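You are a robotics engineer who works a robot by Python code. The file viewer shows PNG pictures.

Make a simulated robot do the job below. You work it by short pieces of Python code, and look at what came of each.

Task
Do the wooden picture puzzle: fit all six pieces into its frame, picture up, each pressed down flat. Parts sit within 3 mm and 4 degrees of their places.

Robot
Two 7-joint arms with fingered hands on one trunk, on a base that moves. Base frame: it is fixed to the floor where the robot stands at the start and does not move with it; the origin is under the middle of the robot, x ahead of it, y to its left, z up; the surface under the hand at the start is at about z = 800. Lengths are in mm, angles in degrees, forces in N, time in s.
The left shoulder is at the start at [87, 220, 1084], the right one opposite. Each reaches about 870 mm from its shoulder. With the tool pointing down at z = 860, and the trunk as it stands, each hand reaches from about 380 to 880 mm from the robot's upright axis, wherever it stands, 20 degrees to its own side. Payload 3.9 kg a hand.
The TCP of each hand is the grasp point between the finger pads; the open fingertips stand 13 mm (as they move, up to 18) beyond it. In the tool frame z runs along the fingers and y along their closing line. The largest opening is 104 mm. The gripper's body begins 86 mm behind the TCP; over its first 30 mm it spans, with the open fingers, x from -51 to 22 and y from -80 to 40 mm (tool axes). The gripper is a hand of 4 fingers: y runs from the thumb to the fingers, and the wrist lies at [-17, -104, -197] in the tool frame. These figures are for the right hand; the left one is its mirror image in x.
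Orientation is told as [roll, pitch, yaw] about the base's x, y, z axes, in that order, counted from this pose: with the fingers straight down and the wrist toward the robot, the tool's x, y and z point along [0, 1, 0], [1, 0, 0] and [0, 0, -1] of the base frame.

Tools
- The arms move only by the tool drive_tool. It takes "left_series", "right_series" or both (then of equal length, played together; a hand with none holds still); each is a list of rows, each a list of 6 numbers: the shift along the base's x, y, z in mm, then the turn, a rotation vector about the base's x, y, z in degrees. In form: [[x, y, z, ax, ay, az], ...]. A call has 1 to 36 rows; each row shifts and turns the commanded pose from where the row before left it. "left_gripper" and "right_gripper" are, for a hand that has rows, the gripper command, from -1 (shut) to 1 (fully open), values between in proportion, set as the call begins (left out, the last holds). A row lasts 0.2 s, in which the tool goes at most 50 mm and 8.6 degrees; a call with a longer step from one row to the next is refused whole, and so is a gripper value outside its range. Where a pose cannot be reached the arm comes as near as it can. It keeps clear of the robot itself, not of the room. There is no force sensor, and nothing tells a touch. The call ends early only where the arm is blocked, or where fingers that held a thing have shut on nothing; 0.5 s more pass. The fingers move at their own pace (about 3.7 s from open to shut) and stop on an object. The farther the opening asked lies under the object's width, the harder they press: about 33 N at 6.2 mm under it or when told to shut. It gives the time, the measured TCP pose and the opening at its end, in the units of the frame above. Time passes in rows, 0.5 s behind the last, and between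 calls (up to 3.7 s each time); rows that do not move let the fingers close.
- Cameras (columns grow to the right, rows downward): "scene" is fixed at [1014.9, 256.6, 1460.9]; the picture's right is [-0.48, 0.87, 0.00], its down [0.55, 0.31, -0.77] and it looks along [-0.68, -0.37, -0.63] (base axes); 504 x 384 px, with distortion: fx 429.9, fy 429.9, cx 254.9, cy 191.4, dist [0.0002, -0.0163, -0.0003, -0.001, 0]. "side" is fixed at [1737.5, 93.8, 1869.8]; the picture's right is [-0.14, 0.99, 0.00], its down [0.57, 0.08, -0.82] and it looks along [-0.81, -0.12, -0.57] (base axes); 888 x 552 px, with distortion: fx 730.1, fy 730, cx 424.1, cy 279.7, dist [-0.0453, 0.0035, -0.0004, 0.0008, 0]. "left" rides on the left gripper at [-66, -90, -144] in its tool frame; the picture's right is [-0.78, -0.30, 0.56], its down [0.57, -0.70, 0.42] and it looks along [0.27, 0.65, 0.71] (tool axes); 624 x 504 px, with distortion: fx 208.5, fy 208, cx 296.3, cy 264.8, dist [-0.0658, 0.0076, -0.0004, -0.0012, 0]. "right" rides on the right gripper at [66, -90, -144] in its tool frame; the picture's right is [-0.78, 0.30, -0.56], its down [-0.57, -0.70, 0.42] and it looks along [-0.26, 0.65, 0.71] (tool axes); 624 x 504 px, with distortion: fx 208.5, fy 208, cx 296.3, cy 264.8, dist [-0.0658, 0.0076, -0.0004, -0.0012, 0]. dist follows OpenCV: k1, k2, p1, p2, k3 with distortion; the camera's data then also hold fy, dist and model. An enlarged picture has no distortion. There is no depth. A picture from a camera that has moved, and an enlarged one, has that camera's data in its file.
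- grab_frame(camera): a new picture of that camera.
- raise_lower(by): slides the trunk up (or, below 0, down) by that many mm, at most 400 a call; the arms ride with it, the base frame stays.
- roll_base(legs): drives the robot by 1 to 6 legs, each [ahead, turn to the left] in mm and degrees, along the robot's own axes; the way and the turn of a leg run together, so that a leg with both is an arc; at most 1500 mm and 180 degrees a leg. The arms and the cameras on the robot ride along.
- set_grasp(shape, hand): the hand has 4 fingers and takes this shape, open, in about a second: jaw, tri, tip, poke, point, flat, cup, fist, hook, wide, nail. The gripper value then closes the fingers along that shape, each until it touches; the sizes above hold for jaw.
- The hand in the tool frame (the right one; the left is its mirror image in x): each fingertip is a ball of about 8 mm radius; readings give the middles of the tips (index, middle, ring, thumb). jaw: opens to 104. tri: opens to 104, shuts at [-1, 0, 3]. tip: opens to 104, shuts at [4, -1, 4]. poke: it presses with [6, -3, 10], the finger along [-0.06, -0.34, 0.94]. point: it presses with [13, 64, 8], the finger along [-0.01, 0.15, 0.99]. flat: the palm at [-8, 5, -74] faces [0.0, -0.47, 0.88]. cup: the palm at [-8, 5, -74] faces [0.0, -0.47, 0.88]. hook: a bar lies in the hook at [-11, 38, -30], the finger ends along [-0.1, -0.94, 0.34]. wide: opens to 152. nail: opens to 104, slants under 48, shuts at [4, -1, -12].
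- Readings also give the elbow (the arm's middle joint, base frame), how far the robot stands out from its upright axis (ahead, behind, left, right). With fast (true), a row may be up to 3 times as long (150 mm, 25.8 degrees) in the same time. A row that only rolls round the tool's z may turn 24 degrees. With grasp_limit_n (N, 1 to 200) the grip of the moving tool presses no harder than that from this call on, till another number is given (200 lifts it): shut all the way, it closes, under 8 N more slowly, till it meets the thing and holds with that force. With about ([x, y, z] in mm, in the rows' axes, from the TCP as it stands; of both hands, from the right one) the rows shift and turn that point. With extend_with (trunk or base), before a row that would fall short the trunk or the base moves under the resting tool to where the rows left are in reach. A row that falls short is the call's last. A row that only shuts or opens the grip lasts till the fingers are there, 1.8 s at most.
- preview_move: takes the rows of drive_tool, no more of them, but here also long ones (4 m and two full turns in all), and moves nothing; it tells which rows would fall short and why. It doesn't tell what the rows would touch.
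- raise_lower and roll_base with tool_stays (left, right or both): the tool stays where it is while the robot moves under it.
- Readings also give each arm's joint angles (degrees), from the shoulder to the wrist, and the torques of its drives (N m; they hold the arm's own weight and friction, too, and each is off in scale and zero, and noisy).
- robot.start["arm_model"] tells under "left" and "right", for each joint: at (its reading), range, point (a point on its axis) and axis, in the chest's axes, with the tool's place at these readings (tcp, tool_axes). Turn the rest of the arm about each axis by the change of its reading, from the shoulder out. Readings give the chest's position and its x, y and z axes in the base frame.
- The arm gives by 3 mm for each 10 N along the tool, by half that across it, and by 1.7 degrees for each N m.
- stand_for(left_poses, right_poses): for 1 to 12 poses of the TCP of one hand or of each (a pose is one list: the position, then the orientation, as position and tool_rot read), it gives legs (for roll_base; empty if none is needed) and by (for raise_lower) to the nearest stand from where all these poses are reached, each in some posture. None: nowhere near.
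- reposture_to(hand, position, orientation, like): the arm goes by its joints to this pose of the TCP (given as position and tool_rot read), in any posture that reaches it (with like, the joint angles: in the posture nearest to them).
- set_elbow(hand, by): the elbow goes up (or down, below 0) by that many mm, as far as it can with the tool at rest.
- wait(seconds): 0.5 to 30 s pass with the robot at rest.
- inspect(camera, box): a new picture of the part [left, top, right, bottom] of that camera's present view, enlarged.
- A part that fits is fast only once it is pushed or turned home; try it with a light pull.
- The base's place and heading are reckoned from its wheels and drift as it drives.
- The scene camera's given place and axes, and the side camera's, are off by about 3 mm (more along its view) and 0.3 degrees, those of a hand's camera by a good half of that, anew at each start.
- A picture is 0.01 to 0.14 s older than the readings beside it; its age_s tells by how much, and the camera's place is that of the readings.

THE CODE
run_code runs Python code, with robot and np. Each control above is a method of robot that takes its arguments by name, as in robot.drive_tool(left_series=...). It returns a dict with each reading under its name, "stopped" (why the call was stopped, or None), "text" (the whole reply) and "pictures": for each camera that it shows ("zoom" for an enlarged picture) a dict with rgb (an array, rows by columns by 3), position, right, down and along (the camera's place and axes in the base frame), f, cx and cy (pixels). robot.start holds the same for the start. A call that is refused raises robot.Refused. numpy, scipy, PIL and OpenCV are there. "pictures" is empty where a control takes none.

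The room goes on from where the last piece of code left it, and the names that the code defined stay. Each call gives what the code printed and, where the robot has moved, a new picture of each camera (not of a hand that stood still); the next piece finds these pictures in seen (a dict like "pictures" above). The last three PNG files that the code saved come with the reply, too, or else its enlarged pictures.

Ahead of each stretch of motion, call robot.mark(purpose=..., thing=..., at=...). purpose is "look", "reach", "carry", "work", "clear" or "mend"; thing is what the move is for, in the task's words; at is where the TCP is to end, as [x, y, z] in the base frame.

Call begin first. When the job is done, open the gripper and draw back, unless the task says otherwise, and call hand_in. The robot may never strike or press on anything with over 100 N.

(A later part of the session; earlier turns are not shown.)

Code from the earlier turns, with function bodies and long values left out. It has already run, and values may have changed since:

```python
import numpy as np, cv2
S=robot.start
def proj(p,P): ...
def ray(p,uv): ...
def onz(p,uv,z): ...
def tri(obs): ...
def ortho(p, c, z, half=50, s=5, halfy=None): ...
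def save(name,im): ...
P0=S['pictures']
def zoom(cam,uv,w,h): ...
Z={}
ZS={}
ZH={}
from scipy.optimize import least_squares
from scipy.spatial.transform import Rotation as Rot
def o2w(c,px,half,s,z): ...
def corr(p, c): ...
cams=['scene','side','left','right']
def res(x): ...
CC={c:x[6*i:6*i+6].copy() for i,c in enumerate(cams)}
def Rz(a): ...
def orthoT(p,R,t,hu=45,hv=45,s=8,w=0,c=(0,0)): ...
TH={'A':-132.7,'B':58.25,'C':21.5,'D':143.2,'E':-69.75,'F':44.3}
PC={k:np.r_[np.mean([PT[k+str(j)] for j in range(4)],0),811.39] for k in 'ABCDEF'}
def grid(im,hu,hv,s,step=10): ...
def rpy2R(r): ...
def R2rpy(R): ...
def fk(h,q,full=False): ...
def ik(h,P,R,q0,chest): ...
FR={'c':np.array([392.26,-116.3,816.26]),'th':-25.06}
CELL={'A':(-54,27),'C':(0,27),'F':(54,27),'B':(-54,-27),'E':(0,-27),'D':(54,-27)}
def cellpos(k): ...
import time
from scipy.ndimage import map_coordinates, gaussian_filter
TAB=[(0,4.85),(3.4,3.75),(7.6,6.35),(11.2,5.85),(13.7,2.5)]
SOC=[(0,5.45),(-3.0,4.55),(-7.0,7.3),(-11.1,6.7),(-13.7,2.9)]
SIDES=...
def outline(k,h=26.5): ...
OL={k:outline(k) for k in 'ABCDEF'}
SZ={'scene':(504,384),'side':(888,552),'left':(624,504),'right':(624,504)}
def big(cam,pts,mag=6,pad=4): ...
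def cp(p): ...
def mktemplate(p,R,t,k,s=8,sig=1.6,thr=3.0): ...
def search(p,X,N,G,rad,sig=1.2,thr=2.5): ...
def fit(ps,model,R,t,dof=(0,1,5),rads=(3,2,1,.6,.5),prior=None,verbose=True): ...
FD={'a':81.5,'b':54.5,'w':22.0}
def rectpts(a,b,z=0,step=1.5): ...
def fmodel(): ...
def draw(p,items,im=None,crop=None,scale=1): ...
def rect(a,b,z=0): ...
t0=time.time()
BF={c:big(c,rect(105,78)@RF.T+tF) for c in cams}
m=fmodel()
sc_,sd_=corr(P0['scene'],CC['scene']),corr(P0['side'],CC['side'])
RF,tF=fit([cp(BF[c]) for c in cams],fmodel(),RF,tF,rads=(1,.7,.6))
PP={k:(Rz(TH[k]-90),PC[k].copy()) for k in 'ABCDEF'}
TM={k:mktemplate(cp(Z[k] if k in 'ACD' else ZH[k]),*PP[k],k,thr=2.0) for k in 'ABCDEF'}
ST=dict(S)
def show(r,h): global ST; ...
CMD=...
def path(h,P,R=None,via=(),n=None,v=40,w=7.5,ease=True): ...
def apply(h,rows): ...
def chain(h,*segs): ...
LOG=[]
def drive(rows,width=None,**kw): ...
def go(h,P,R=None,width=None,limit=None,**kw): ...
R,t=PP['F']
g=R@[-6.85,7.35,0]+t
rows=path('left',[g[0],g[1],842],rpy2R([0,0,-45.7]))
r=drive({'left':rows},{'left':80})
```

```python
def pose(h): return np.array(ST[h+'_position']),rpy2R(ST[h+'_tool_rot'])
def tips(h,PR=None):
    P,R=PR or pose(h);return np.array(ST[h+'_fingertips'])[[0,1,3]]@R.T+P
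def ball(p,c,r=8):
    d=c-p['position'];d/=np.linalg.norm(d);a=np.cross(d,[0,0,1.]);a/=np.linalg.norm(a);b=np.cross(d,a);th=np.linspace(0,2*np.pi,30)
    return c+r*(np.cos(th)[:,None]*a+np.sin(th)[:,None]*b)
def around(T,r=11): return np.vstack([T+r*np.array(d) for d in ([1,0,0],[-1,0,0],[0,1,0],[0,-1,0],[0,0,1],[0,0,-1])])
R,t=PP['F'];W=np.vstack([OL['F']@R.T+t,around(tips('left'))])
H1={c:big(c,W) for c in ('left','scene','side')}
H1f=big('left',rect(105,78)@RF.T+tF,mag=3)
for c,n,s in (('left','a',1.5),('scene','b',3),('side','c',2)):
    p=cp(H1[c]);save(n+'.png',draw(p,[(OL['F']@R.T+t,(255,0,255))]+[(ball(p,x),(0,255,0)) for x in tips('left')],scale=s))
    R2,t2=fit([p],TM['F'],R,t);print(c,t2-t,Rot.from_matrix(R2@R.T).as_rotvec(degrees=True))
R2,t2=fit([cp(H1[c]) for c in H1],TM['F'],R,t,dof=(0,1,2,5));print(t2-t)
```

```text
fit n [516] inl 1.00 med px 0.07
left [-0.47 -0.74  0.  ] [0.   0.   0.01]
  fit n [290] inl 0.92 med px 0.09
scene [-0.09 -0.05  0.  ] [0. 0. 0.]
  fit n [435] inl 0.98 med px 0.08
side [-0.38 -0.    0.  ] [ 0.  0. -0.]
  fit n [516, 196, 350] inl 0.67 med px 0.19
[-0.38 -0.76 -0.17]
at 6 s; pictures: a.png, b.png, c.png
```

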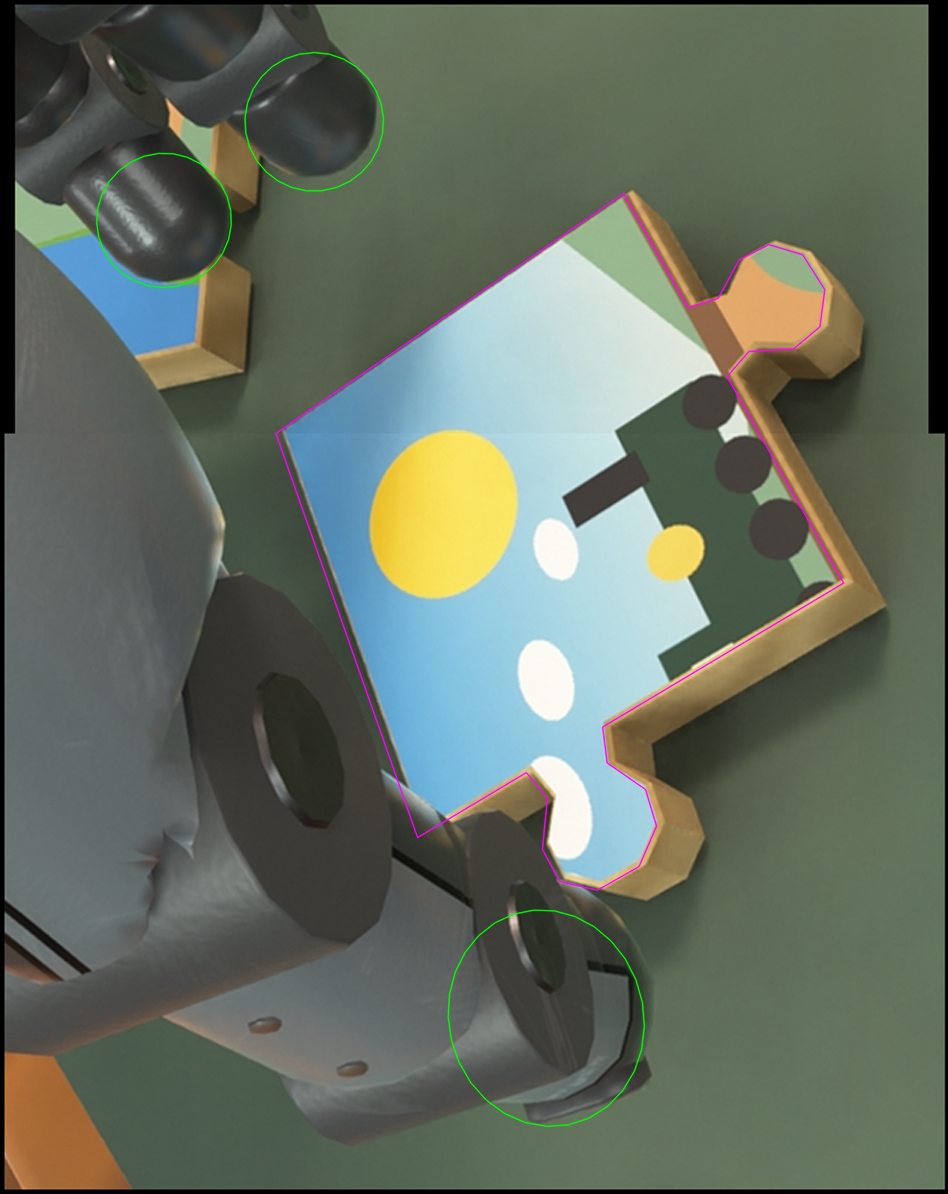

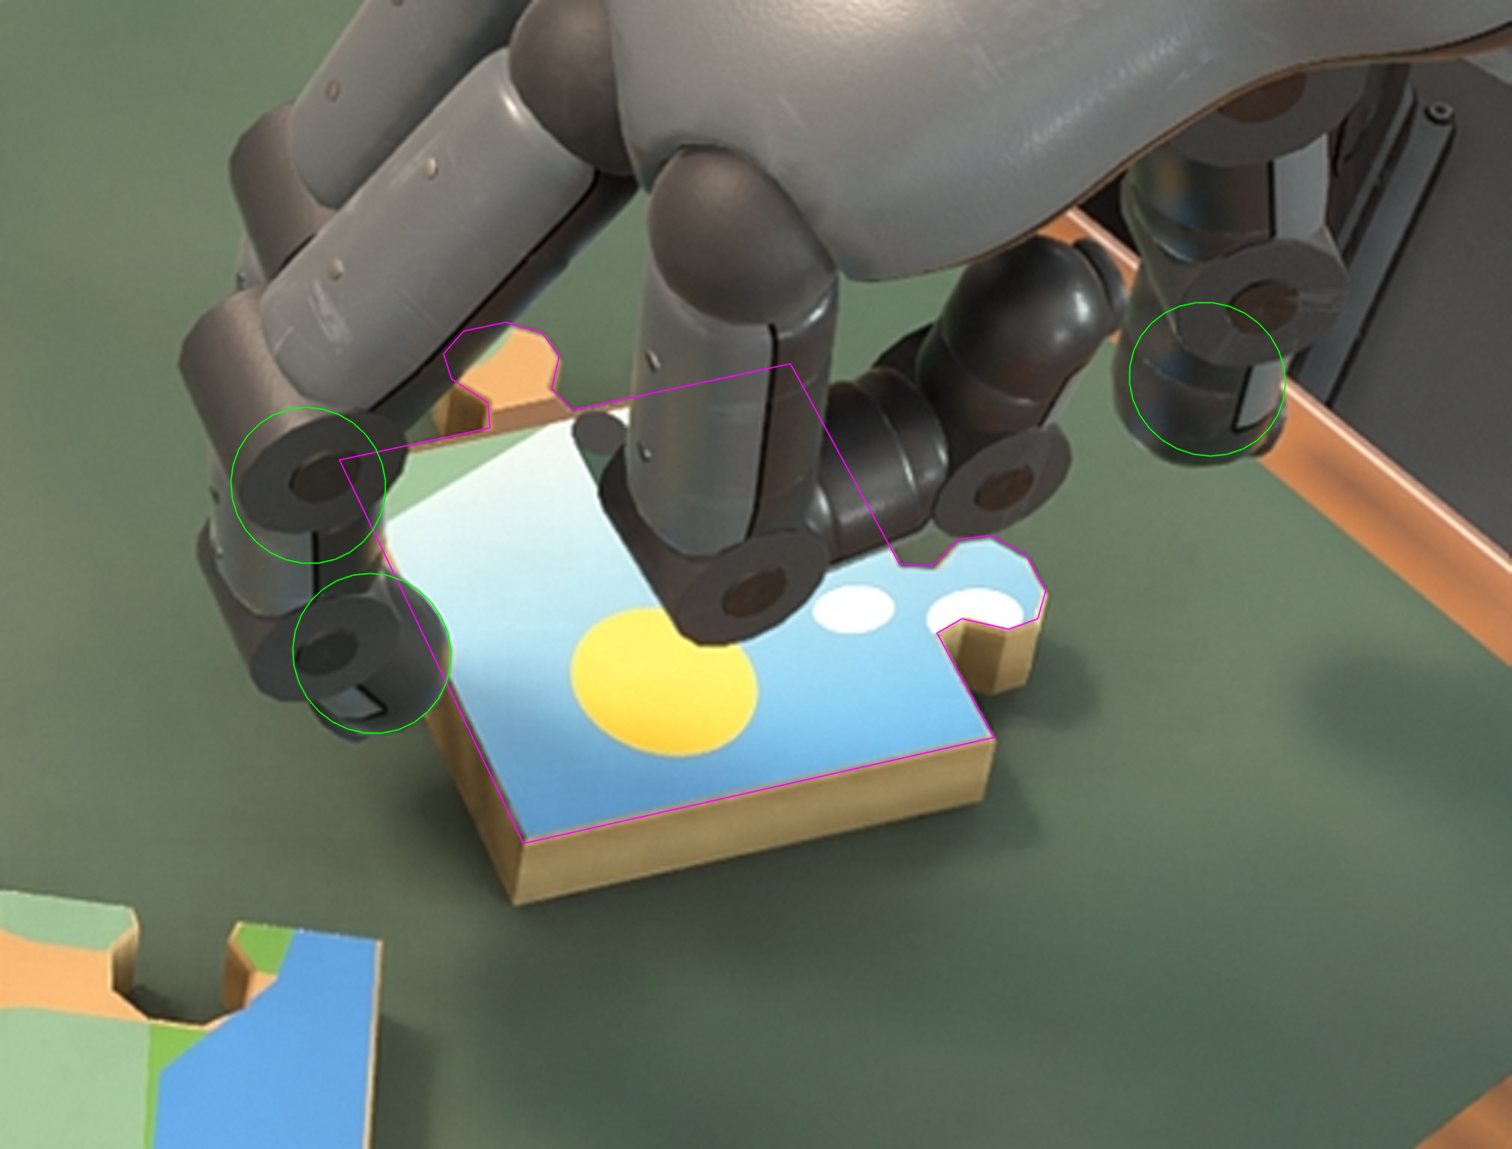

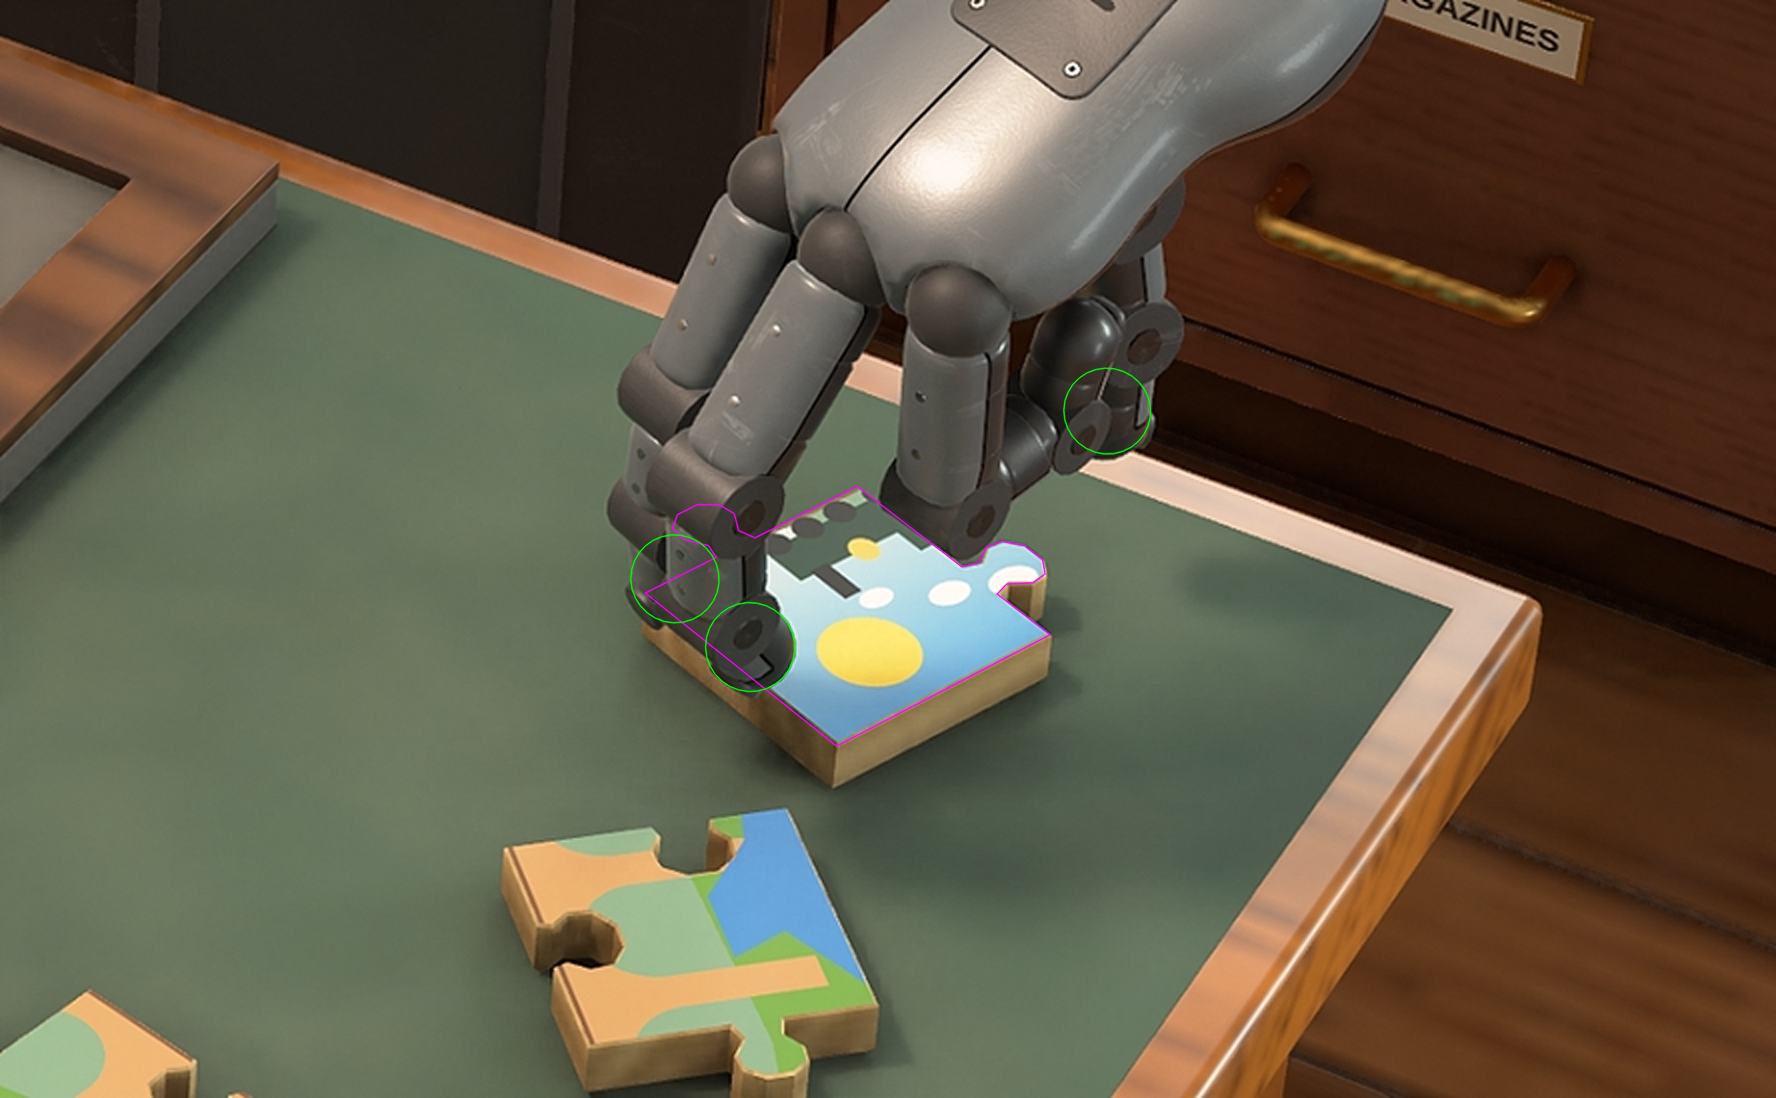

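```python
P,Rh=pose('left');p=H1['left'];print('cam in tool (read)',Rh.T@(p['position']-P),'cmd',CMD['left'][1].T@(p['position']-CMD['left'][0]))
R2,t2=fit([cp(p)],TM['F'],*PP['F'])
P,Rh=CMD['left'];Pg=P+Rh@[-.7,-.3,0];Pg[2]=815.3
r=go('left',Pg,n=3)
r=drive({'left':np.zeros((1,6))},{'left':0},grasp_limit_n=8)
def look(h,k,R,t,cs=None,extra=None):
    W=np.vstack([OL[k]@R.T+t,OL[k]@R.T+t-[0,0,12],around(tips(h),9)]+([] if extra is None else [extra]))
    return {c:big(c,W) for c in (cs or (h,'scene','side'))}
def pics(H,h,k,R,t,more=(),balls=True):
    for (c,p),n in zip(H.items(),'abc'):
        p=cp(p) if 'loc' not in p else p;s=min(2.5,1100/max(p['rgb'].shape[:2]))
        save(n+'.png',draw(p,[(OL[k]@R.T+t,(255,0,255))]+([(ball(p,x),(0,255,0)) for x in tips(h)] if balls else [])+list(more),scale=s))
R,t=PP['F'];H=look('left','F',R,t)
for c in H:
    R2,t2=fit([cp(H[c])],TM['F'],R,t);print(c,t2-t,Rot.from_matrix(R2@R.T).as_rotvec(degrees=True))
pics(H,'left','F',R,t)
```

```text
cam in tool (read) [ -66.43  -90.42 -143.5 ] cmd [ -66.35  -89.33 -142.9 ]
  fit n [516] inl 1.00 med px 0.07
t 7.1 stopped None chest [1.1, 0.8, 1245.0]
  left [482.8, 134.8, 815.7] [-0.1, 0.0, -45.7] w 79.3 tips [[-10.8, 46.5, 3.9], [11.6, 48.0, 3.8], [29.6, -7.4, -54.5], [0.4, -50.0, 2.9]] 
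   q [17.8, 57.2, -52.1, 116.6, 39.4, -43.0, 14.1] tq [8.94, 5.41, 7.41, 5.72, -0.96, 0.87, 0.1] elbow [167.4, 445.8, 1086.6]
   cmd [483.47 135.63 815.3 ] [  0.    0.  -45.7] read-cmd [-0.67 -0.83  0.4 ]
t 8.8 stopped None chest [1.1, 0.7, 1245.0]
  left [484.8, 134.4, 816.1] [-0.1, 0.0, -45.7] w 61.4 tips [[-10.1, 37.4, 3.6], [11.1, 37.4, 4.9], [29.9, -7.4, -60.1], [-0.3, -41.6, 3.0]] 
   q [17.9, 57.2, -52.1, 116.6, 39.5, -43.1, 14.0] tq [8.62, 6.28, 7.31, 5.81, -0.94, 0.64, 0.11] elbow [167.4, 445.8, 1086.6]
   cmd [483.47 135.63 815.3 ] [  0.    0.  -45.7] read-cmd [ 1.33 -1.23  0.8 ]
  fit n [507] inl 0.64 med px 0.48
left [1.24 0.16 0.  ] [ 0.    0.   -0.73]
  fit n [161] inl 0.74 med px 0.29
scene [-0.45  0.65  0.  ] [ 0.    0.   -0.46]
  fit n [314] inl 0.90 med px 0.18
side [-0.65  0.68  0.  ] [ 0.   0.  -0.5]
at 9 s; pictures: scene, left, side, a.png, b.png, c.png
```

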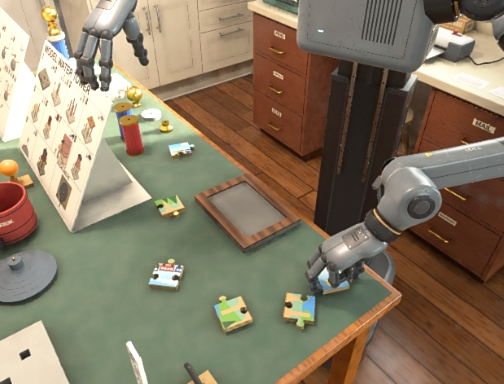

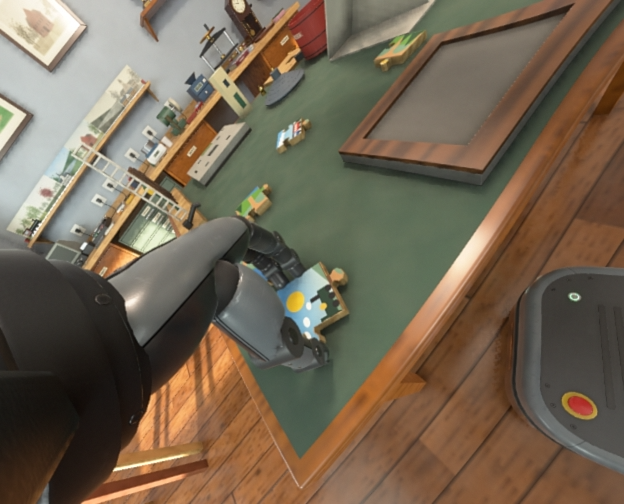

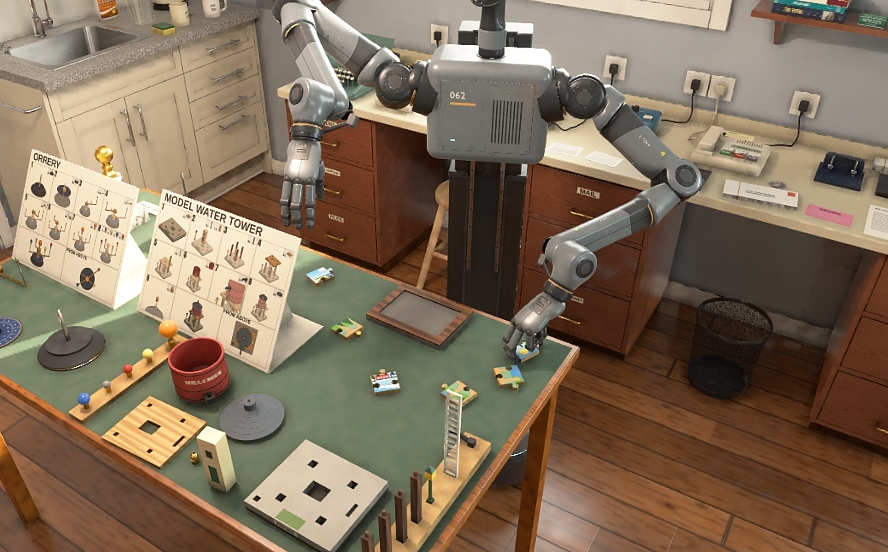

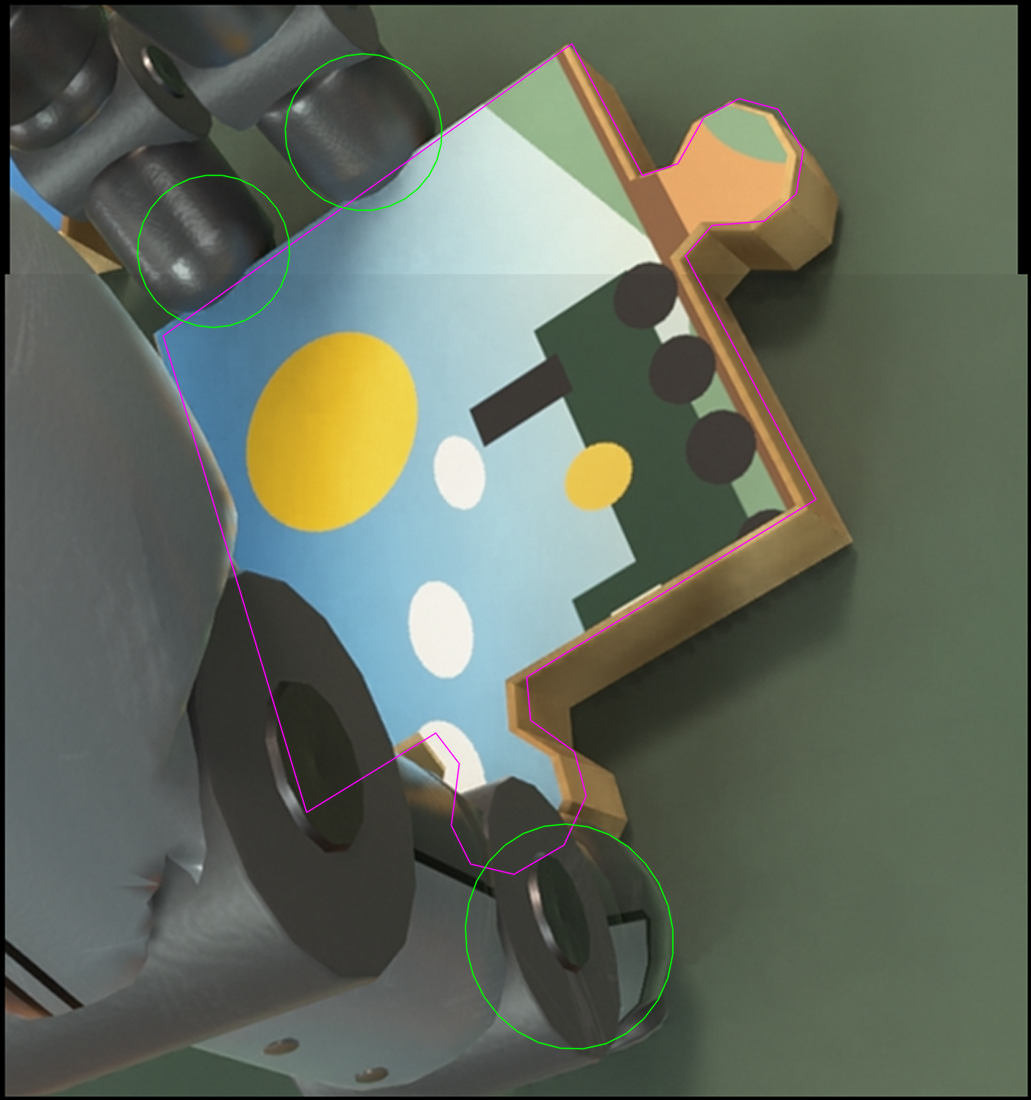

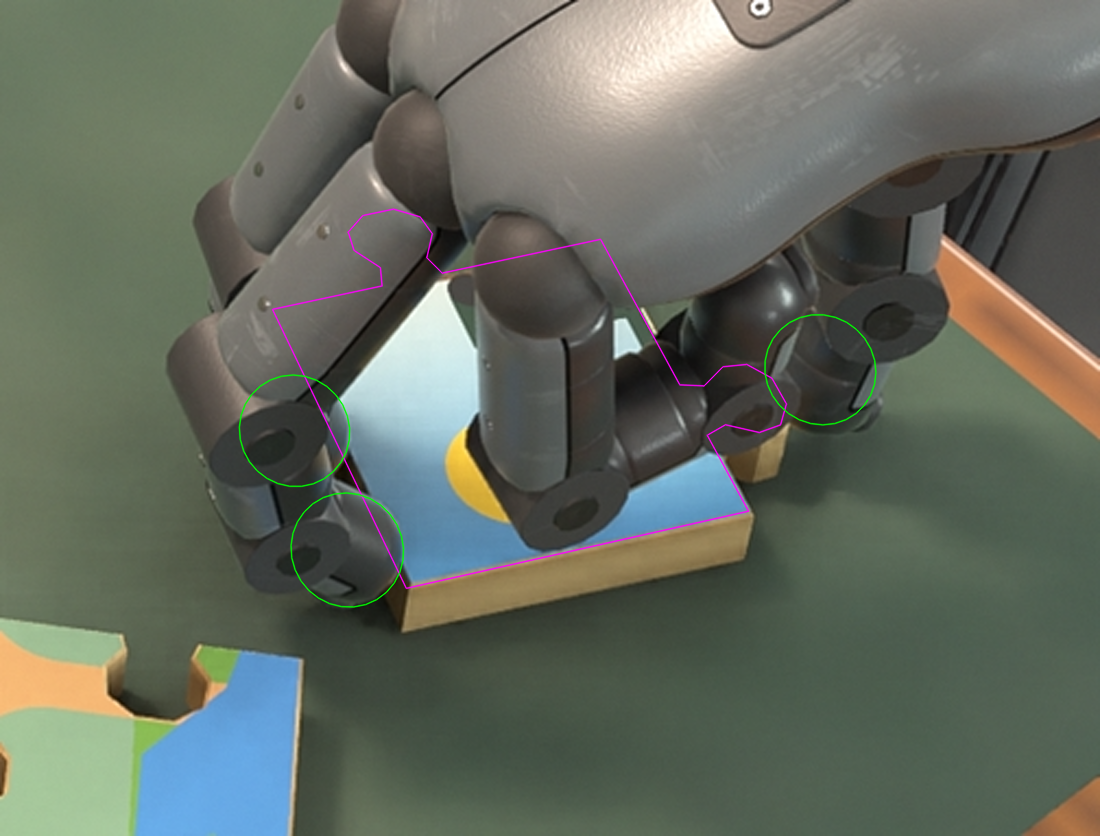

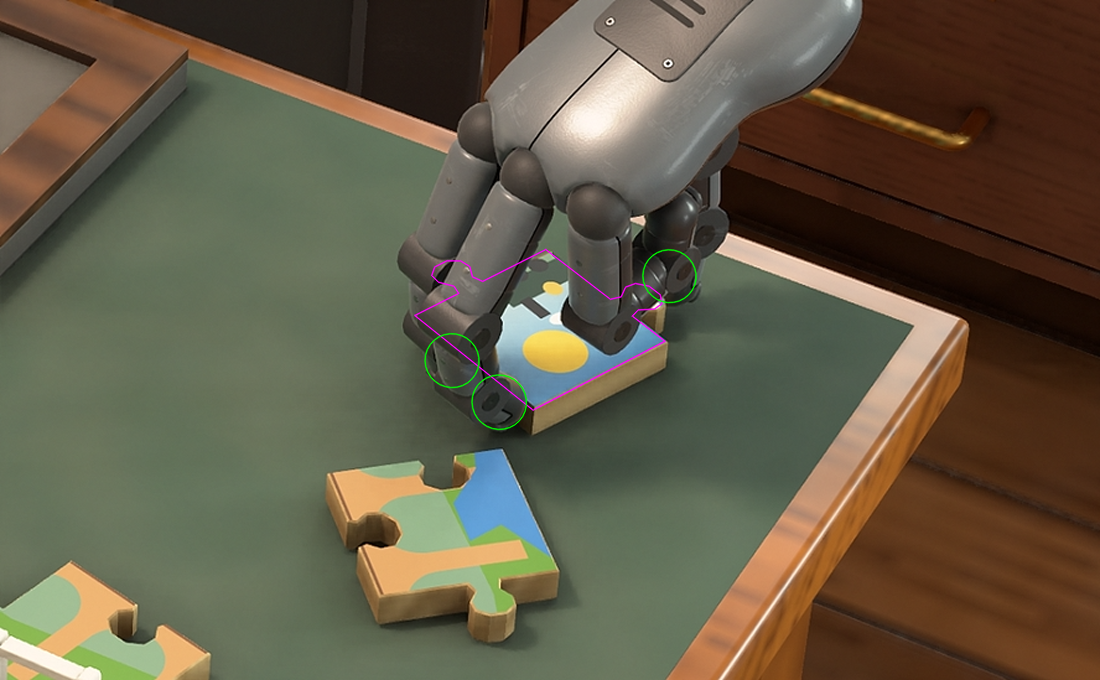

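```python
MOUNT={}
for h in ('left','right'):
    P=np.array(S[h+'_position']);Rh=rpy2R(S[h+'_tool_rot']);p=P0[h]
    M=np.stack([p['right'],p['down'],p['along']],1);U,_,Vt=np.linalg.svd(M);MOUNT[h]=(Rh.T@(p['position']-P),Rh.T@U@Vt);print(MOUNT[h][0])
def atpose(p,P,Rh):
    h=p['cam'];q=dict(p);q['position']=P+Rh@MOUNT[h][0];q['right'],q['down'],q['along']=(Rh@MOUNT[h][1]).T
    q=corr(q,CC[h]);q['loc']=1;return q
def rv(R): return Rot.from_matrix(R).as_rotvec(degrees=True)
R,t=PP['F'];p=atpose(H['left'],*CMD['left'])
R2,t2=fit([p],TM['F'],R,t,dof=range(6),rads=(3,2,1,.6,.4,.3));print(t2-t,rv(R.T@R2))
print('tips in piece',(tips('left',CMD['left'])-t2)@R2)
R3,t3=fit([cp(H['scene']),cp(H['side'])],TM['F'],R2,t2,dof=(0,1,2));print(t3-t)
R2,t2=fit([cp(H1['left'])],TM['F'],R,t,dof=range(6),rads=(3,2,1,.6,.4,.3));print('hover',t2-t,rv(R.T@R2))
```

```text
[ -67.15  -89.45 -143.17]
[  67.3  -89.7 -145.1]
  fit n [505] inl 1.00 med px 0.08
[-1.66  0.1  -0.78] [ 0.06 -0.03 -0.56]
tips in piece [[ 31.5   -2.03   1.08]
 [ 31.3   19.17  -0.25]
 [-47.59   7.01   1.7 ]]
  fit n [158, 314] inl 0.84 med px 0.21
[-0.23  0.68  0.34]
  fit n [516] inl 1.00 med px 0.06
hover [-0.4  -0.76 -0.12] [-0.05 -0.07 -0.02]
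at 9 s; pictures: none, as the robot has not moved
```

```python
FINE=(3,2,1,.6,.4,.3)
INH={}
def inhand(h,k,p,R,t):
    R2,t2=fit([atpose(p,*CMD[h])],TM[k],R,t,dof=range(6),rads=FINE);P,Rh=CMD[h]
    INH[h]=(Rh.T@R2,Rh.T@(t2-P));print('  in hand',INH[h][1],'tilt',np.degrees(R2[2,:2]),'tips in piece',((tips(h,CMD[h])-t2)@R2).round(1).tolist());return R2,t2
def held(h): P,Rh=CMD[h];return Rh@INH[h][0],P+Rh@INH[h][1]
def handfor(h,R,t): Rh=R@INH[h][0].T;return t-Rh@INH[h][1],Rh
def target(k,up,off=(0,0)): return RF,tF+RF@np.r_[np.add(CELL[k],off),6+up]   # up: height of the piece over the pocket floor
inhand('left','F',H['left'],*PP['F'])
def carry(h,k,name,up,rise=55,off=(0,0),other=None,width=None):
    P,Rh=handfor(h,*target(k,up,off));Ps=CMD[h][0]
    rows=chain(h,dict(P=Ps+[0,0,8],n=1),dict(P=P,R=Rh,via=[Ps+[0,0,rise],P+[0,0,22]],v=32,w=7))
    robot.mark(purpose='carry',thing=name,at=handfor(h,*target(k,3,off))[0].round(1).tolist())
    a={h:rows};a.update(other or {})
    tx=robot.preview_move(**{h+'_series':rows.tolist()})['text'];print(len(rows),tx)
    if 'every row' in tx: return drive(a,width)
r=carry('left','F','puzzle piece with the sun',10)
```

```text
fit n [505] inl 1.00 med px 0.08
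  in hand [-7.77  5.92  4.69] tilt [0.03 0.06] tips in piece [[31.5, -2.0, 1.1], [31.3, 19.2, -0.2], [-47.6, 7.0, 1.7]]
14 every row is in reach
left fingertips at the last pose, as now bent (base frame): [[379.0, -204.0, 833.0], [398.0, -213.0, 833.0], [433.0, -181.0, 897.0], [421.0, -136.0, 834.0]]
t 12.1 stopped None chest [1.2, 1.0, 1245.0]
  left [404.3, -174.4, 836.5] [-0.1, -0.1, -114.6] w 61.4 tips [[-10.1, 37.4, 3.6], [11.1, 37.4, 4.9], [29.9, -3.8, -64.3], [-0.3, -41.6, 3.0]] 
   q [53.1, 15.1, -71.2, 88.9, 78.2, -59.1, -42.1] tq [12.13, -0.34, 8.4, 5.84, -0.36, 0.66, 0.09] elbow [321.9, 234.3, 1083.9]
   cmd [ 403.45 -174.25  836.94] [  -0.06    0.03 -114.57] read-cmd [ 0.85 -0.15 -0.44]
at 12 s; pictures: scene, left, side
```

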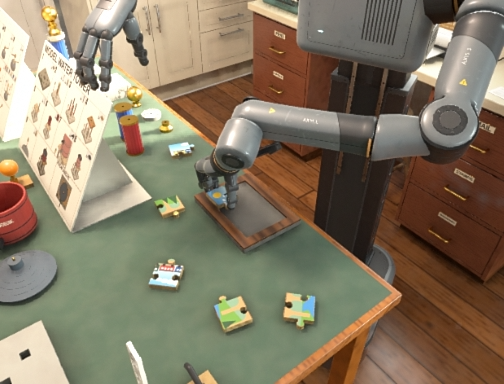

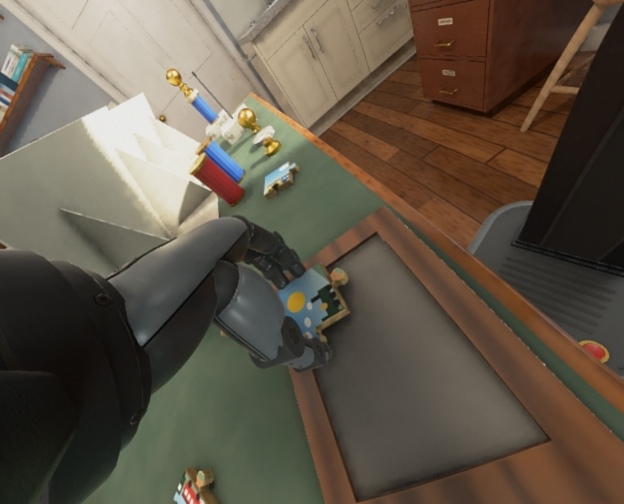

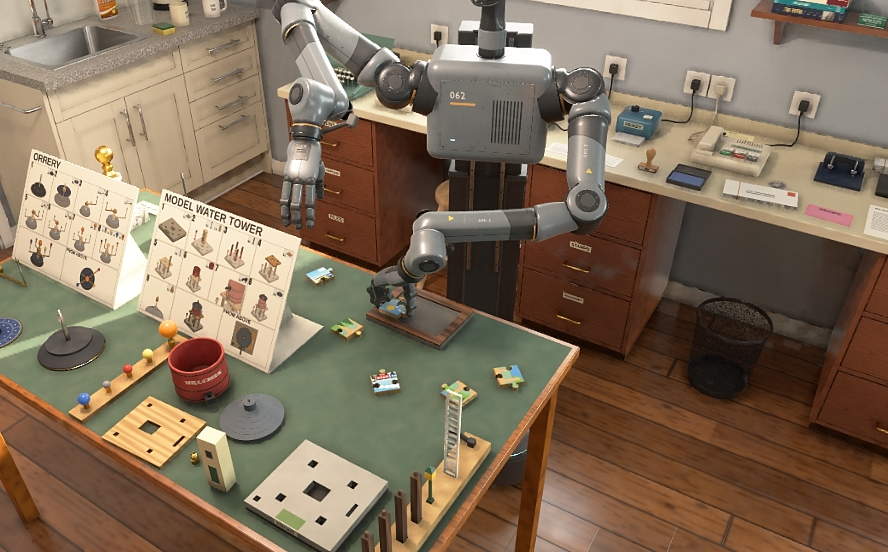

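```python
PLACED={}   # piece poses in the frame's coordinates
def fullmodel():
    m=fmodel();return m
def measure(h,k,H=None,cs=('scene','side')):
    R,t=held(h)
    if H is None:
        H={h:big(h,np.vstack([rect(86,59)@RF.T+tF,OL[k]@R.T+t]),mag=3)}
        for c in cs:H[c]=big(c,np.vstack([OL[k]@R.T+t,OL[k]@R.T+t-[0,0,20]]))
    p=atpose(H[h],*CMD[h]);R2,t2=inhand(h,k,H[h],R,t)
    Rf,tf=fit([p],fmodel(),RF,tF,dof=(0,1,2,5),rads=(2.5,1.5,1),verbose=False)
    Rf,tf=fit([p],fmodel(),Rf,tf,dof=range(6),rads=(.8,.6,.5))
    print('  frame seen off by',tf-tF,rv(Rf@RF.T))
    c=np.r_[CELL[k],6];e=Rf.T@(t2-tf)-c;Re=Rf.T@R2
    print(' hand cam: piece - cell (u,v,up)',e,'rot',rv(Re))
    Rw,tw=RF@Re,tF+RF@(e+c)
    for cc in cs:
        try:
            q=cp(H[cc]);Rg,tg=fit([q],fmodel(),RF,tF,dof=(0,1),rads=(.9,.7),verbose=False)
            R3,t3=fit([q],TM[k],Rw,tw+tg-tF,dof=(0,1),rads=(1.5,1,.6));print(' ',cc,RF.T@(t3-tg)-c,'frame',tg-tF)
        except Exception as ex: print(cc,ex)
    save('a.png',draw(p,[(OL[k]@R2.T+t2,(255,0,255)),((OL[k]-[0,0,10])@R2.T+t2,(255,255,0)),(rect(FD['a'],FD['b'])@Rf.T+tf,(0,255,0)),(rect(FD['a'],FD['b'],-4)@Rf.T+tf,(0,255,255)),(rect(FD['a']+FD['w'],FD['b']+FD['w'])@Rf.T+tf,(0,255,0))]))
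    q=cp(H[cs[0]]);save('b.png',draw(q,[(OL[k]@Rw.T+tw,(255,0,255)),(rect(FD['a'],FD['b'])@RF.T+tF,(0,255,0))],scale=2))
    return H,Rw,tw
H,Rw,tw=measure('left','F')
```

```text
fit n [509] inl 0.98 med px 0.09
  in hand [-8.1   5.73  5.06] tilt [0.17 0.22] tips in piece [[31.7, -2.1, 1.4], [31.7, 19.1, -0.0], [-47.3, 8.0, 2.2]]
  fit n [511] inl 0.96 med px 0.13
  frame seen off by [-3.6  -0.29  0.69] [ 0.09 -0.21  0.1 ]
 hand cam: piece - cell (u,v,up) [-1.96  2.75  9.02] rot [ 0.07 -0.34  0.68]
  fit n [309] inl 0.93 med px 0.13
  scene [-1.25  2.44  9.02] frame [-0.06  0.24  0.  ]
  fit n [488] inl 0.98 med px 0.11
  side [-1.32  2.42  9.02] frame [-0.16  0.2   0.  ]
at 12 s; pictures: a.png, b.png
```

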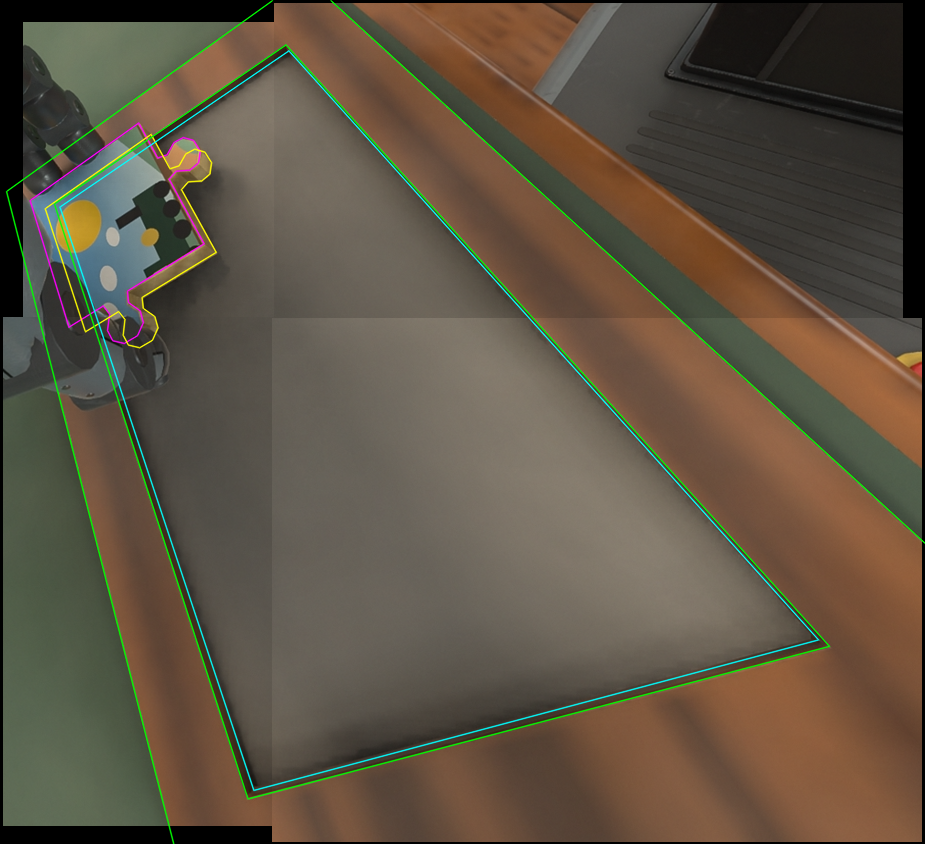

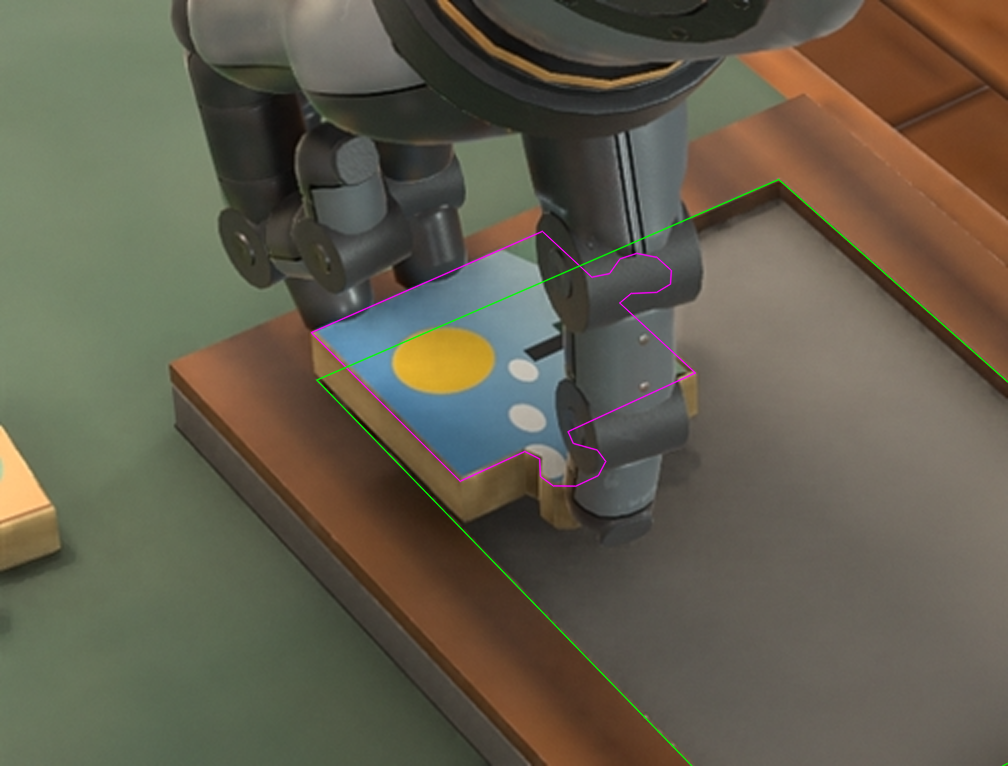

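```python
def adjust(h,k,e,rot,up,off=(0,0),n=2,tilt=(0,0)):
    # e: measured piece - cell (u,v,up); rot: measured rotation in frame axes
    R,t=held(h);dR=RF@Rot.from_rotvec(np.r_[tilt,0]-np.array(rot),degrees=True).as_matrix()@RF.T
    P,Rh=handfor(h,dR@R,t+RF@(np.r_[off,up]-e));return go(h,P,Rh,n=n)
r=adjust('left','F',np.array([-1.8,2.7,9.3]),[0.05,-0.2,0.68],5.0,off=(0.1,0.1))
H,Rw,tw=measure('left','F')
```

```text
t 12.9 stopped None chest [1.2, 0.4, 1245.0]
  left [400.3, -176.8, 832.0] [-0.4, 0.2, -115.1] w 61.4 tips [[-10.1, 37.4, 3.6], [11.1, 37.4, 4.9], [29.9, -3.8, -64.3], [-1.4, -42.0, 3.3]] 
   q [53.0, 14.7, -71.7, 88.4, 78.1, -59.2, -42.3] tq [11.91, -0.8, 8.0, 5.92, -0.49, 0.64, 0.16] elbow [322.1, 230.9, 1081.6]
   cmd [ 400.31 -175.    832.66] [  -0.11    0.23 -115.26] read-cmd [-0.01 -1.8  -0.66]
  fit n [508] inl 0.99 med px 0.09
  in hand [-8.11  5.73  5.03] tilt [-0.05  0.18] tips in piece [[31.7, -2.1, 1.3], [31.7, 19.1, -0.1], [-47.7, 6.9, 1.8]]
  fit n [504] inl 0.96 med px 0.14
  frame seen off by [-2.64 -0.19  0.44] [-0.07 -0.41 -0.15]
 hand cam: piece - cell (u,v,up) [ 0.34 -0.42  4.84] rot [-0.22 -0.06  0.26]
  fit n [314] inl 0.91 med px 0.13
  scene [ 0.54 -0.69  4.84] frame [-0.12  0.26  0.  ]
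  fit n [495] inl 0.97 med px 0.12
  side [ 0.43 -0.88  4.84] frame [-0.15  0.19  0.  ]
at 13 s; pictures: scene, left, side, a.png, b.png
```

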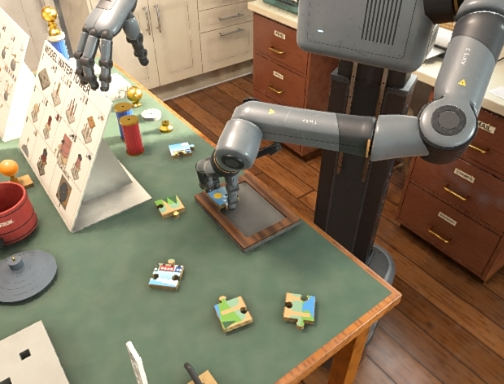

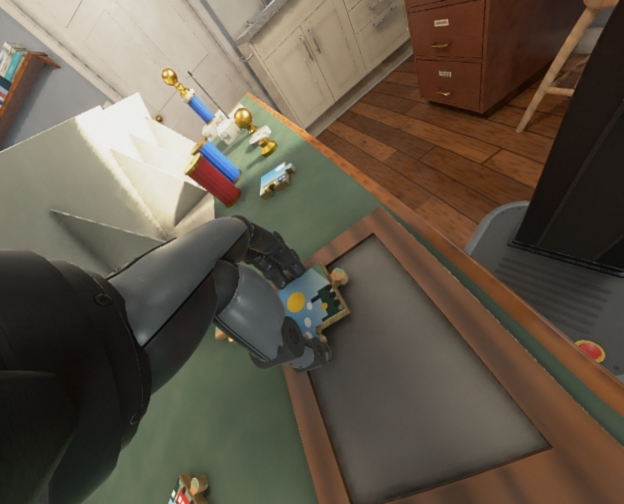

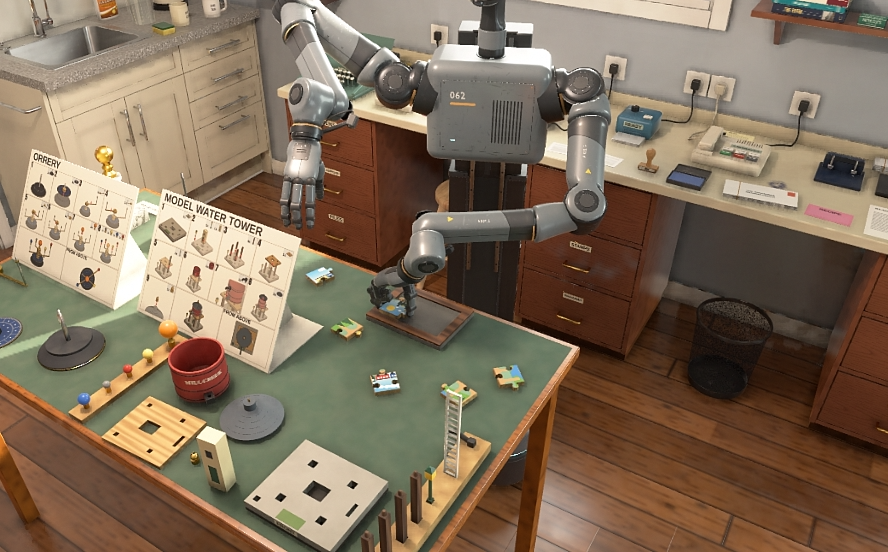

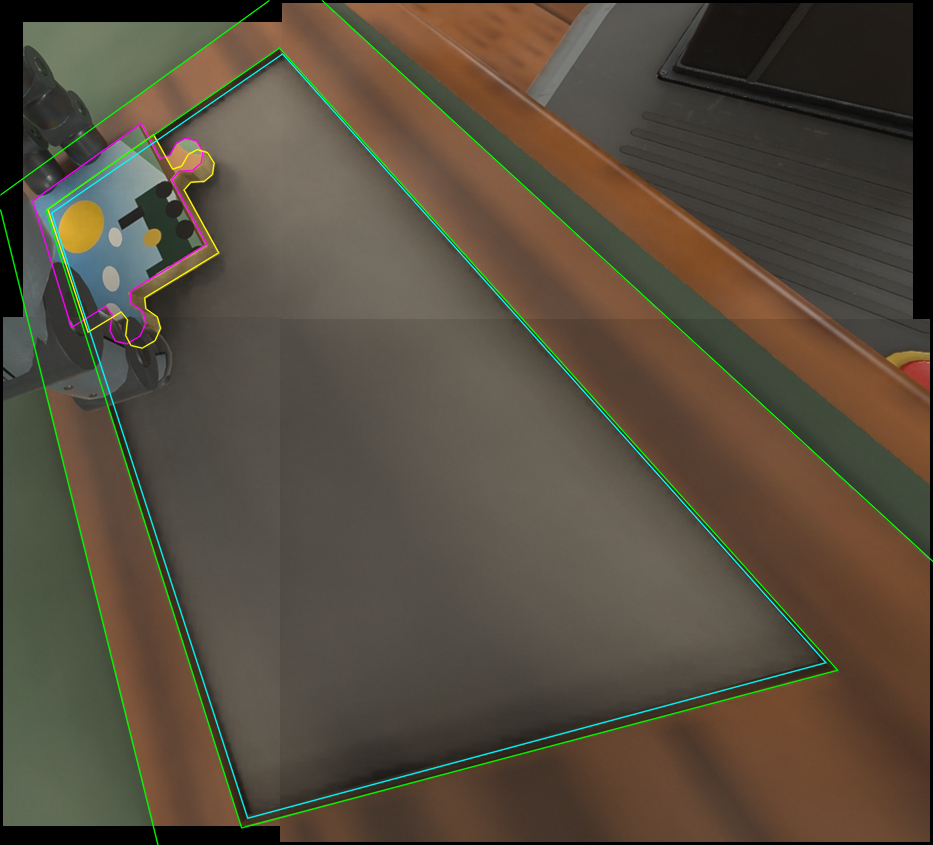

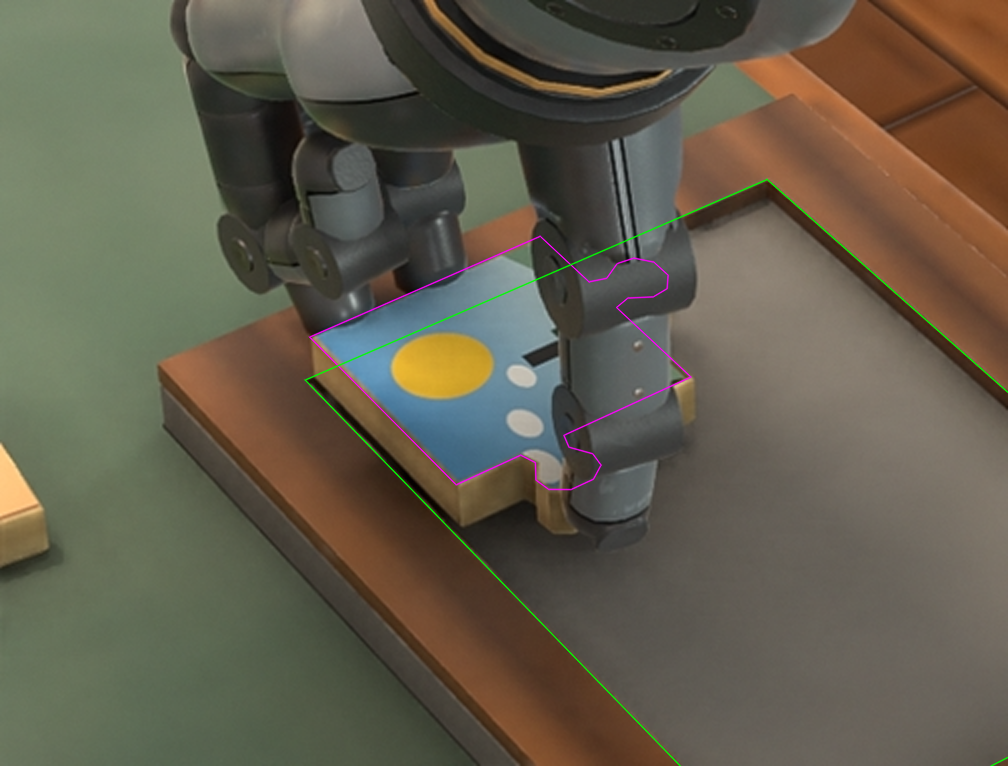

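```python
r=adjust('left','F',np.array([.35,-.55,5.0]),[0,0,0.2],2.3,off=(0.1,0.1),n=1)
H,Rw,tw=measure('left','F')
```

```text
t 13.4 stopped None chest [1.0, 0.7, 1245.1]
  left [401.6, -175.9, 830.5] [-0.3, 0.1, -115.8] w 61.4 tips [[-10.1, 37.4, 3.6], [11.1, 37.4, 4.9], [29.9, -3.8, -64.3], [-1.4, -42.0, 3.3]] 
   q [53.0, 14.4, -71.7, 87.7, 78.7, -59.3, -43.4] tq [11.99, -0.38, 7.82, 4.6, -0.57, 0.53, 0.08] elbow [322.4, 230.1, 1082.0]
   cmd [ 401.01 -175.08  829.96] [  -0.11    0.23 -115.46] read-cmd [ 0.59 -0.82  0.54]
  fit n [505] inl 0.99 med px 0.09
  in hand [-8.09  5.74  5.04] tilt [0.   0.31] tips in piece [[31.7, -2.1, 1.3], [31.7, 19.1, -0.1], [-47.7, 6.9, 1.9]]
  fit n [511] inl 0.95 med px 0.14
  frame seen off by [-2.65 -0.37 -0.3 ] [ 0.03 -0.42  0.22]
 hand cam: piece - cell (u,v,up) [ 0.09 -0.18  2.98] rot [-0.05 -0.21 -0.32]
  fit n [309] inl 0.94 med px 0.15
  scene [ 0.29 -0.52  2.98] frame [-0.04  0.26  0.  ]
  fit n [498] inl 0.95 med px 0.13
  side [ 0.17 -0.54  2.98] frame [-0.16  0.19  0.  ]
at 13 s; pictures: scene, side, a.png, b.png
```

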